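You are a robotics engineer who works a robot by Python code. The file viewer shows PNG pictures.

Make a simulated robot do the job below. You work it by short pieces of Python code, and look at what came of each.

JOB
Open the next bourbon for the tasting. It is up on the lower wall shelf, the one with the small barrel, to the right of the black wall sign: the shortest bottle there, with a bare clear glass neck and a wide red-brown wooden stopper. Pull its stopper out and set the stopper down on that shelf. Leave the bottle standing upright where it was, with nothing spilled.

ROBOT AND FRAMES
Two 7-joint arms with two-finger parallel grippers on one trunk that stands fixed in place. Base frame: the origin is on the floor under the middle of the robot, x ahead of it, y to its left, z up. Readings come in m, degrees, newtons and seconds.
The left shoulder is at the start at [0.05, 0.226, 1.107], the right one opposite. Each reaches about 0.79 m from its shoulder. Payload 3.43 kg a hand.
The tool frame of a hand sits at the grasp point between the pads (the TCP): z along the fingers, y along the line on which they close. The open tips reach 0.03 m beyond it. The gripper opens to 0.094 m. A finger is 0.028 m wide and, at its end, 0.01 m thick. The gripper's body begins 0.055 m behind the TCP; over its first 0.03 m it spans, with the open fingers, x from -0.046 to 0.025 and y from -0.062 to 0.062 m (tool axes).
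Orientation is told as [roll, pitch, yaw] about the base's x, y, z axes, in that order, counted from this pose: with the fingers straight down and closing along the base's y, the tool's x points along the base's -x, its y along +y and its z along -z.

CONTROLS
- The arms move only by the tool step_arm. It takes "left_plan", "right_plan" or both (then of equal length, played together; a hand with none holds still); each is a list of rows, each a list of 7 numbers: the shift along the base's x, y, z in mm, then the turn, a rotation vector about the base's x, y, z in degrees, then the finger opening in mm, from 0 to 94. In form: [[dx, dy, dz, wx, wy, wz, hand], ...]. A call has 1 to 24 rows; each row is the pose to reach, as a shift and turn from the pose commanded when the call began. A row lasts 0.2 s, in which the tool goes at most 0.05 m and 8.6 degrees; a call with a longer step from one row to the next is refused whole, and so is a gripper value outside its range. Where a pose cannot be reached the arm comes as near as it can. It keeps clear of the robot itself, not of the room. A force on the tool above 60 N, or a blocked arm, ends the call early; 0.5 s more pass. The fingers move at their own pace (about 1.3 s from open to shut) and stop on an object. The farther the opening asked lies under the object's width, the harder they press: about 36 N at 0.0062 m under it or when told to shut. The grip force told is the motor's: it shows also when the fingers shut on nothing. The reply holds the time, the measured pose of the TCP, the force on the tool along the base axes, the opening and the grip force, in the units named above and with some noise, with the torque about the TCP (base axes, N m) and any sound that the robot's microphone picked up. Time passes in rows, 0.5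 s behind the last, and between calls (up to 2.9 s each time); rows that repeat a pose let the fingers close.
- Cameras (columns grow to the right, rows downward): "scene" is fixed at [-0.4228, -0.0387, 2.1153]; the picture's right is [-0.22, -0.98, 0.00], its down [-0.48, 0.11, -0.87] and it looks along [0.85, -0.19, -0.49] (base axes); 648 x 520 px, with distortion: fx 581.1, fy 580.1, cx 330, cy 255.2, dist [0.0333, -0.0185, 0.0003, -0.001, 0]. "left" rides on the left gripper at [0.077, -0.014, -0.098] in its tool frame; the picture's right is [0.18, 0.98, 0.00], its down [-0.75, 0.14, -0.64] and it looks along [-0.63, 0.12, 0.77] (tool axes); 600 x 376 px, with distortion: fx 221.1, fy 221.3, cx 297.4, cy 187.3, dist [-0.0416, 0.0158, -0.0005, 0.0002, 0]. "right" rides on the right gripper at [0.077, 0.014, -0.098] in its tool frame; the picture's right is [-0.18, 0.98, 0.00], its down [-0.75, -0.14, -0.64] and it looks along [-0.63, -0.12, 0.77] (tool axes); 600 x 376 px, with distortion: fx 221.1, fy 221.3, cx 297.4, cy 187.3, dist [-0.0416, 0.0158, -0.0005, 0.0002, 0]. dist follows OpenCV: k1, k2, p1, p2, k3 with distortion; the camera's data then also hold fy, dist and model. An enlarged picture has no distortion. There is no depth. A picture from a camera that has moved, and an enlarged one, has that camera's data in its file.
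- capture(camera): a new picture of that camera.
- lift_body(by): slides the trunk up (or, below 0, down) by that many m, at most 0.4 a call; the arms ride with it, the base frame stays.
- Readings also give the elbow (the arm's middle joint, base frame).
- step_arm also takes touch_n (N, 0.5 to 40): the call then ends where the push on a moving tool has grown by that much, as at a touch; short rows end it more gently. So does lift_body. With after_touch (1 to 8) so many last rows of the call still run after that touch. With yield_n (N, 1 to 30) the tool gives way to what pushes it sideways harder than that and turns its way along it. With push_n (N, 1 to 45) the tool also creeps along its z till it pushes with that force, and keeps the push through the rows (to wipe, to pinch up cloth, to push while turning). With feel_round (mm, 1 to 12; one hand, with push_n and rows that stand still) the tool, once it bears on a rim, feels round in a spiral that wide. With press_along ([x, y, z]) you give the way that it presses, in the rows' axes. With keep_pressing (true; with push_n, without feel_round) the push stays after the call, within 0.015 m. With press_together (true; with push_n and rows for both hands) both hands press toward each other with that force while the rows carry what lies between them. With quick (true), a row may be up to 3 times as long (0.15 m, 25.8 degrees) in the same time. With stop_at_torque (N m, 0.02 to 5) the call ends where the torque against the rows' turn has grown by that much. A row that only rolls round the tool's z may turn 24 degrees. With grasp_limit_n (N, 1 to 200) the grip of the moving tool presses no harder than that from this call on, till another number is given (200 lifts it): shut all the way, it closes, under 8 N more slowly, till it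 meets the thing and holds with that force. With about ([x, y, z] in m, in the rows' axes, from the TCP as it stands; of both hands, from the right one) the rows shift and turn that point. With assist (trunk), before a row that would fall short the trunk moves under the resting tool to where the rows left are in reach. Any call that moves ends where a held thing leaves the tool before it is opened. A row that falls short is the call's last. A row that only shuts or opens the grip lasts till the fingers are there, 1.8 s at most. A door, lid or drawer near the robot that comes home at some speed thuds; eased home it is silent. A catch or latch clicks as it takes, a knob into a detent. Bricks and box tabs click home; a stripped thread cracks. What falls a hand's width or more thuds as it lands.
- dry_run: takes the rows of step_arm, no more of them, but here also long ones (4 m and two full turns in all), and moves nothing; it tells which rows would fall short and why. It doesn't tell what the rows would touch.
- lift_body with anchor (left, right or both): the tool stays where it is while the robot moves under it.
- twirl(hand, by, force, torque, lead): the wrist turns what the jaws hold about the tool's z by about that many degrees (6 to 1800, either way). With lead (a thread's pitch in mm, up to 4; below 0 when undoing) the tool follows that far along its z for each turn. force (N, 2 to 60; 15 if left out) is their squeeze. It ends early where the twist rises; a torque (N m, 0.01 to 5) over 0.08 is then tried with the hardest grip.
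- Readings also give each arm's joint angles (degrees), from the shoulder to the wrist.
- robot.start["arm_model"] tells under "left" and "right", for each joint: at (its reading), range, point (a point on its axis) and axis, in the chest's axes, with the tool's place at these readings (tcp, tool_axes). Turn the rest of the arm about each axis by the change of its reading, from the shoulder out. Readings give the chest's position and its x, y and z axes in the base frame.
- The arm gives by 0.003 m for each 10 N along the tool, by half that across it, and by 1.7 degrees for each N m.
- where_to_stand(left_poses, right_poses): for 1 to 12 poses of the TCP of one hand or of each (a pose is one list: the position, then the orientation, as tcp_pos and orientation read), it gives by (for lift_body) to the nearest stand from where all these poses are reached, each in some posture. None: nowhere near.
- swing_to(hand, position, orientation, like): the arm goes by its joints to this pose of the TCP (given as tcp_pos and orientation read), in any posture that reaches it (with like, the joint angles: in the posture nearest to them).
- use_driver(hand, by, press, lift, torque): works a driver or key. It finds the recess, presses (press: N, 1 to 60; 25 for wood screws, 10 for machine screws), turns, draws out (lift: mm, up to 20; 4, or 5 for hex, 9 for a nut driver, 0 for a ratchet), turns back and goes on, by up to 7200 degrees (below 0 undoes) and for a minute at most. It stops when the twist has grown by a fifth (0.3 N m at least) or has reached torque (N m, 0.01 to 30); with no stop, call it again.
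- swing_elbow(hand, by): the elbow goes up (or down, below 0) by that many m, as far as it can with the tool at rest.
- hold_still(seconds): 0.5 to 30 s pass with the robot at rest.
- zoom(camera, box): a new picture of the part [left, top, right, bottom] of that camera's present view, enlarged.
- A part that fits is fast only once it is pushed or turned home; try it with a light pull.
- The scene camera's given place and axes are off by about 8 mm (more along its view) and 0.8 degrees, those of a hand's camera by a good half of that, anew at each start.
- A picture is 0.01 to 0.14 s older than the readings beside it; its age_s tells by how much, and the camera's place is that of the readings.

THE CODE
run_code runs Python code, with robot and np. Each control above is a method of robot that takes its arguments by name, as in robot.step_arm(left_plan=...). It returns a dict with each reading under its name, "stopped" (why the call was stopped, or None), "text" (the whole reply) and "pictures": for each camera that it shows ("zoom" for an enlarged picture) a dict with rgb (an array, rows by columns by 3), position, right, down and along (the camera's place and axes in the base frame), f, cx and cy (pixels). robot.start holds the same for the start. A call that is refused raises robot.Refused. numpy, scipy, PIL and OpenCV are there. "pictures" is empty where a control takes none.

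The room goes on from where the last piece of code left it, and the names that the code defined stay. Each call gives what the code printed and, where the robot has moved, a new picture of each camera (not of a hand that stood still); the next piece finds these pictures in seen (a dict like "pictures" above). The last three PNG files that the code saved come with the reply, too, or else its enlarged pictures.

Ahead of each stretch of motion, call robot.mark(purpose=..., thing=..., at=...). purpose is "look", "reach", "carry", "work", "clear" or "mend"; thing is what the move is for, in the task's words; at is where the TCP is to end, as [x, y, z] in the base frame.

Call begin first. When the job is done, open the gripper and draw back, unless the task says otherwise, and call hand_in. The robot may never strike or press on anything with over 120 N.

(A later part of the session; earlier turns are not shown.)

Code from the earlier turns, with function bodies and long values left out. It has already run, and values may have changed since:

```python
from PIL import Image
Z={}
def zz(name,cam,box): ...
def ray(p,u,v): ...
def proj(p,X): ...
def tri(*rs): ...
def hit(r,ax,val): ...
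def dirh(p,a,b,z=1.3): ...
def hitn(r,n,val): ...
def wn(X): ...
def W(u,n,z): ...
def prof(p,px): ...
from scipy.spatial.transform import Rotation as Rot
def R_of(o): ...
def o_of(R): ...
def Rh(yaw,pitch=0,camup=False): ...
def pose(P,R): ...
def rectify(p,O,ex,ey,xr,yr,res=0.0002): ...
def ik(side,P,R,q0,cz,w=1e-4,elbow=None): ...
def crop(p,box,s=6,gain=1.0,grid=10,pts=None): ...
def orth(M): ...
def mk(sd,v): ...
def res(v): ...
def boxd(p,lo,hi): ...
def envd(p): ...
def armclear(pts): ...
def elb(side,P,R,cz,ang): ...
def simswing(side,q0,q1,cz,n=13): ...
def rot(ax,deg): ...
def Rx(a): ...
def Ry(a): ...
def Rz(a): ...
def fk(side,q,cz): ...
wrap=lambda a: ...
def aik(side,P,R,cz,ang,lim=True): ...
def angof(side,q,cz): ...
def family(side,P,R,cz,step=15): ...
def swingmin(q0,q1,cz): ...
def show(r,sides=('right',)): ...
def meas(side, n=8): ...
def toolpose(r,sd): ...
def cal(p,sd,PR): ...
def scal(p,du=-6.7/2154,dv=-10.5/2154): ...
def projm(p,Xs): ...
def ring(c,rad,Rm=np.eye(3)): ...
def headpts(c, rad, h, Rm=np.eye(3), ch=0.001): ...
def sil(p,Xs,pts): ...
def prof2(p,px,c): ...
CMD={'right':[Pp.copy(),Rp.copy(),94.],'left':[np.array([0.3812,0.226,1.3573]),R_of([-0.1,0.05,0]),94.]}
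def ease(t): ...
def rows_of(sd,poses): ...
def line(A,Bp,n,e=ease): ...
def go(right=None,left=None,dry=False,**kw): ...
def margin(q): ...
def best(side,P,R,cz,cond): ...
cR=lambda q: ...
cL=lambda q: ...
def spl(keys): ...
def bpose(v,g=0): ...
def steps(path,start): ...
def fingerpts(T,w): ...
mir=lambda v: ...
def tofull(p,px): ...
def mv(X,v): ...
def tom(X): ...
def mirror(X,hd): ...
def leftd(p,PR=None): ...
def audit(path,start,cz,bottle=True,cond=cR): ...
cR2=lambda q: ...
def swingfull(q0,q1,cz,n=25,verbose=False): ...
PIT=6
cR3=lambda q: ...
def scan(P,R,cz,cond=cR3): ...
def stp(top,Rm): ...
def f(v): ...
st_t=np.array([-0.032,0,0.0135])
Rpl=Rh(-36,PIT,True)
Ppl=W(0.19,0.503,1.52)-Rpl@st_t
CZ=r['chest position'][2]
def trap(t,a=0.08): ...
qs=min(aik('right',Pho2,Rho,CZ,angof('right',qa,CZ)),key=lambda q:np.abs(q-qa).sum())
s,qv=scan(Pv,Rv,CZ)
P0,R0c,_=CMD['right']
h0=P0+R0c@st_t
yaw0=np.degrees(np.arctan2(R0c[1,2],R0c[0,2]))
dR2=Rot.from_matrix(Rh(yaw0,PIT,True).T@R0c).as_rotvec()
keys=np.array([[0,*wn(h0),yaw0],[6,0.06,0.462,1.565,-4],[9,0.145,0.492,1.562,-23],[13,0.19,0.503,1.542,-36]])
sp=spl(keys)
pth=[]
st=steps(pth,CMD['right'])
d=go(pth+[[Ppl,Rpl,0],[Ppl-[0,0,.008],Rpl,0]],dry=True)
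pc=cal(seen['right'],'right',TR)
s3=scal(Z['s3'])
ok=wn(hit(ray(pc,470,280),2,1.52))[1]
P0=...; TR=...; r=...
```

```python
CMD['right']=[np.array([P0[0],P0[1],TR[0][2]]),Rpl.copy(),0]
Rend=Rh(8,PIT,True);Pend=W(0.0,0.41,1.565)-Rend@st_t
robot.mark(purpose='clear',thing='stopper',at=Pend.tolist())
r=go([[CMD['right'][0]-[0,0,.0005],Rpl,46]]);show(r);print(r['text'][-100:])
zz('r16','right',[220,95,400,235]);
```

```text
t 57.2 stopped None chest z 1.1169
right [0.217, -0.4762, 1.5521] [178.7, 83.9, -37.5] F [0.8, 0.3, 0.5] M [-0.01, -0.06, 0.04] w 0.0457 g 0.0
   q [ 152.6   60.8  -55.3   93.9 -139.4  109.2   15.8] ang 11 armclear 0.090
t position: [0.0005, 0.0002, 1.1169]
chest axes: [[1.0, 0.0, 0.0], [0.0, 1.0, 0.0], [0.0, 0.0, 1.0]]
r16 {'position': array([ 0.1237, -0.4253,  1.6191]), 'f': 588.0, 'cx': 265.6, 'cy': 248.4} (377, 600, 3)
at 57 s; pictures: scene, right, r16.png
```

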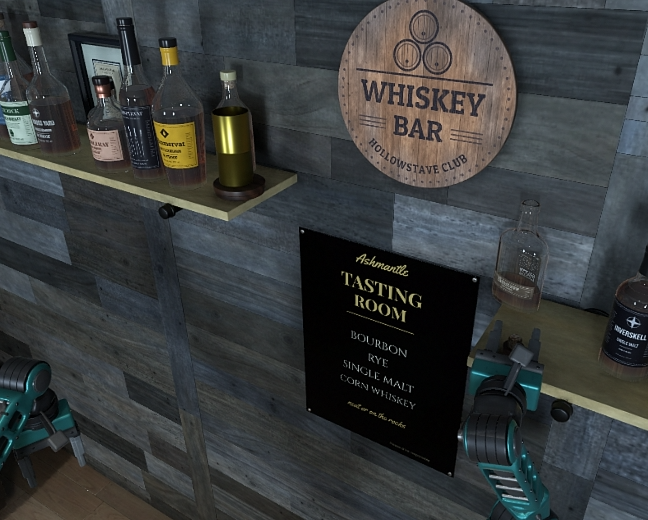

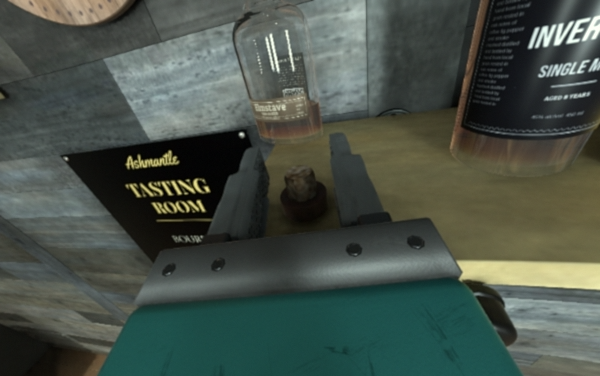

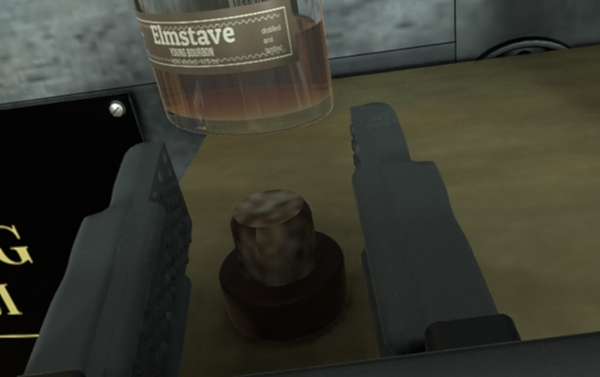

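```python
h0=wn(CMD['right'][0]+Rpl@st_t)
keys=np.array([[0,*h0,-36,46],[4,h0[0]-.003,h0[1]-.005,1.558,-35,64],[8,0.10,0.465,1.572,-15,86],[13,-0.03,0.405,1.56,14,94]]);sp=spl(keys);pth=[]
for i in range(1,14):
    v=sp(i);R=Rh(v[3],PIT,True);pth.append([W(*v[:3])-R@st_t,R,min(94.,float(v[4]))])
st=steps(pth,CMD['right']);d=go(pth,dry=True);print(st,d)
for P,R,g in pth:print(scan(P,R,CZ)[0])
if st[1]<8.6 and st[0]<.05 and 'every row' in d:
    robot.mark(purpose='clear',thing='stopper',at=pth[-1][0].tolist())
    r=go(pth);show(r,('right','left'));print(r['text'][-100:])
    zz('s22','scene',[440,170,648,440]);
    Image.fromarray(np.hstack([Z['a']['rgb'],Z['s22']['rgb']])).save('a.png')
```

```text
(np.float64(0.035521166087110506), np.float64(7.620454172366621)) every row is in reach
hand 0.016 ang 0..27 min 0.086 best 6 c0.092 m9 [ 160.   62.  -66.   93. -135.  106.   19.]
hand 0.022 ang 3..30 min 0.085 best 9 c0.089 m8 [ 159.   59.  -62.   90. -137.  107.   17.]
hand 0.032 ang 3..36 min 0.084 best 9 c0.088 m9 [ 161.   57.  -65.   86. -137.  106.   16.]
hand 0.040 ang 3..36 min 0.084 best 12 c0.087 m9 [ 160.   55.  -62.   84. -138.  106.   14.]
hand 0.045 ang 6..39 min 0.085 best 12 c0.088 m9 [ 161.   54.  -63.   82. -136.  105.   15.]
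hand 0.050 ang 6..39 min 0.087 best 15 c0.088 m9 [ 159.   52.  -59.   82. -134.  106.   16.]
hand 0.054 ang 3..39 min 0.089 best 15 c0.090 m11 [ 158.   51.  -57.   81. -129.  104.   18.]
hand 0.056 ang 0..39 min 0.091 best 12 c0.091 m12 [ 158.   50.  -58.   81. -123.  102.   21.]
hand 0.057 ang -3..39 min 0.093 best 12 c0.093 m14 [ 154.   48.  -53.   82. -120.  101.   23.]
hand 0.058 ang -12..39 min 0.095 best 6 c0.096 m17 [ 152.   48.  -53.   83. -114.   98.   26.]
hand 0.071 ang -21..36 min 0.097 best 0 c0.101 m20 [ 149.   47.  -50.   84. -110.   95.   28.]
hand 0.082 ang -30..36 min 0.098 best -6 c0.107 m23 [ 146.   46.  -48.   85. -107.   92.   30.]
hand 0.085 ang -33..33 min 0.099 best -9 c0.109 m25 [ 145.   45.  -48.   86. -106.   90.   30.]
t 60.2 stopped None chest z 1.1169
right [0.2958, -0.2624, 1.5921] [-178.4, 83.9, 15.5] F [-0.2, 0.4, 0.5] M [-0.02, -0.01, -0.02] w 0.0927 g 0.1
   q [ 139.9   41.2  -38.2   85.7 -112.4   95.7   28.6] ang -1 armclear 0.114
left [0.4014, 0.2807, 1.2939] [-0.2, 0.2, 20.2] F [-0.5, 0.6, 0.2] M [-0.03, -0.02, -0.01] w 0.0707 g 0.1
   q [ 156.1   35.9 -126.2   70.9  135.  -115.2   48.4] ang 112 armclear 0.377
.0006, 0.0002, 1.1169]
chest axes: [[1.0, 0.0, -0.0002], [0.0, 1.0, 0.0001], [0.0002, -0.0001, 1.0]]
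s22 {'position': array([-0.4228, -0.0387,  2.1153]), 'f': 1120.2, 'cx': 9.8, 'cy': 164.1} (520, 648, 3)
at 60 s; pictures: scene, right, s22.png, a.png
```

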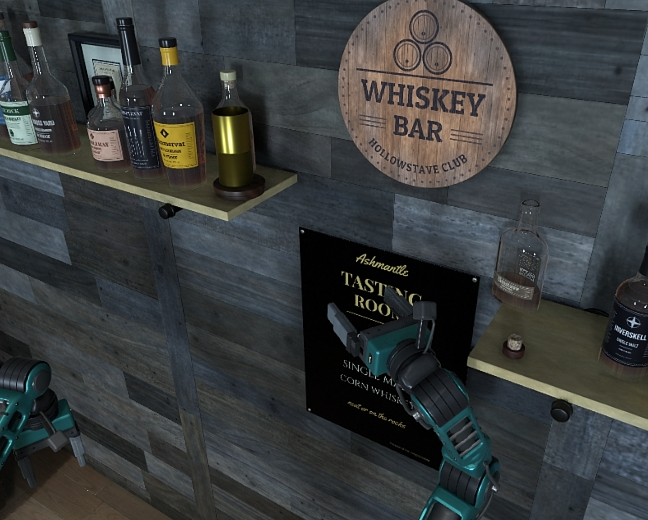

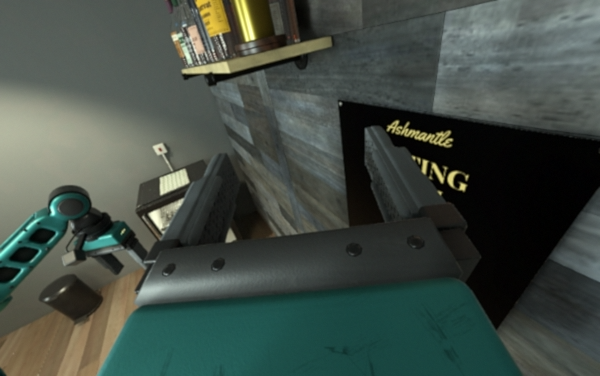

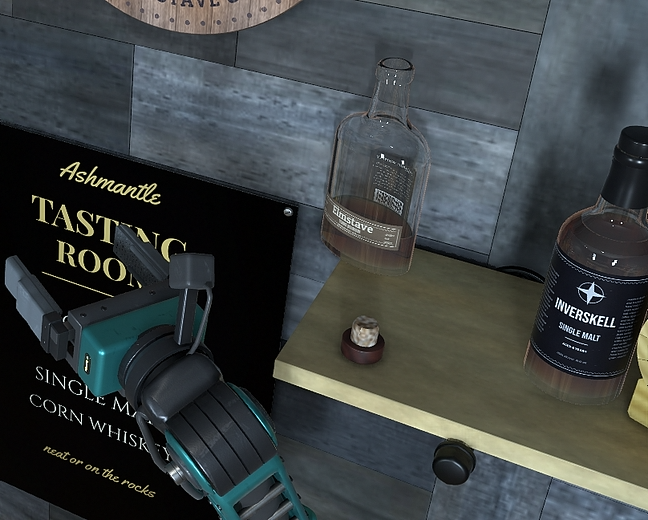

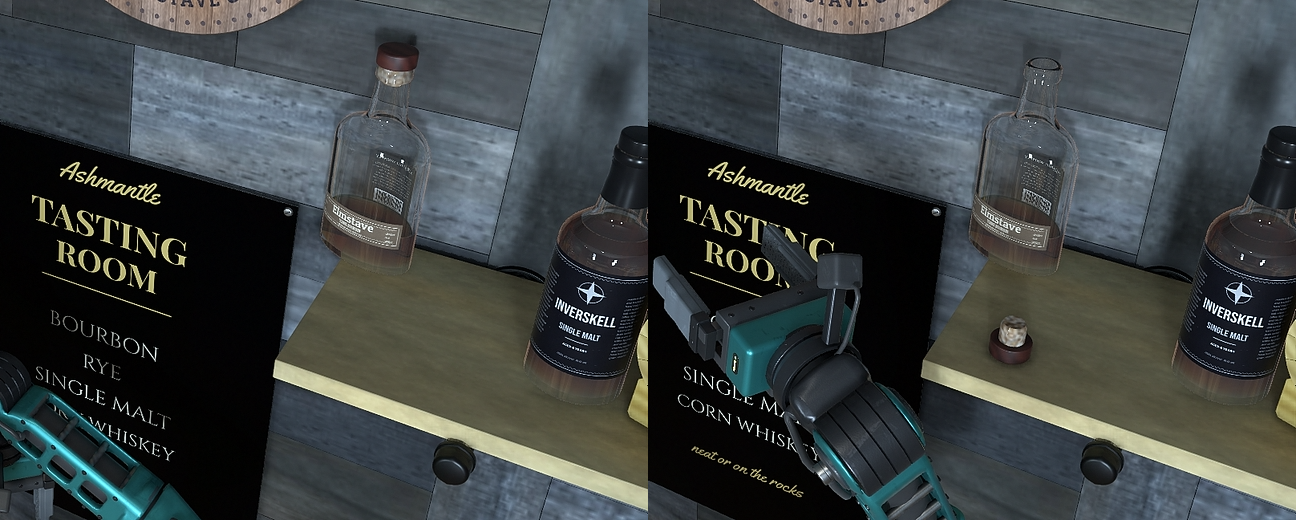

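Request:
hand_in()

```text
Handed in.
```

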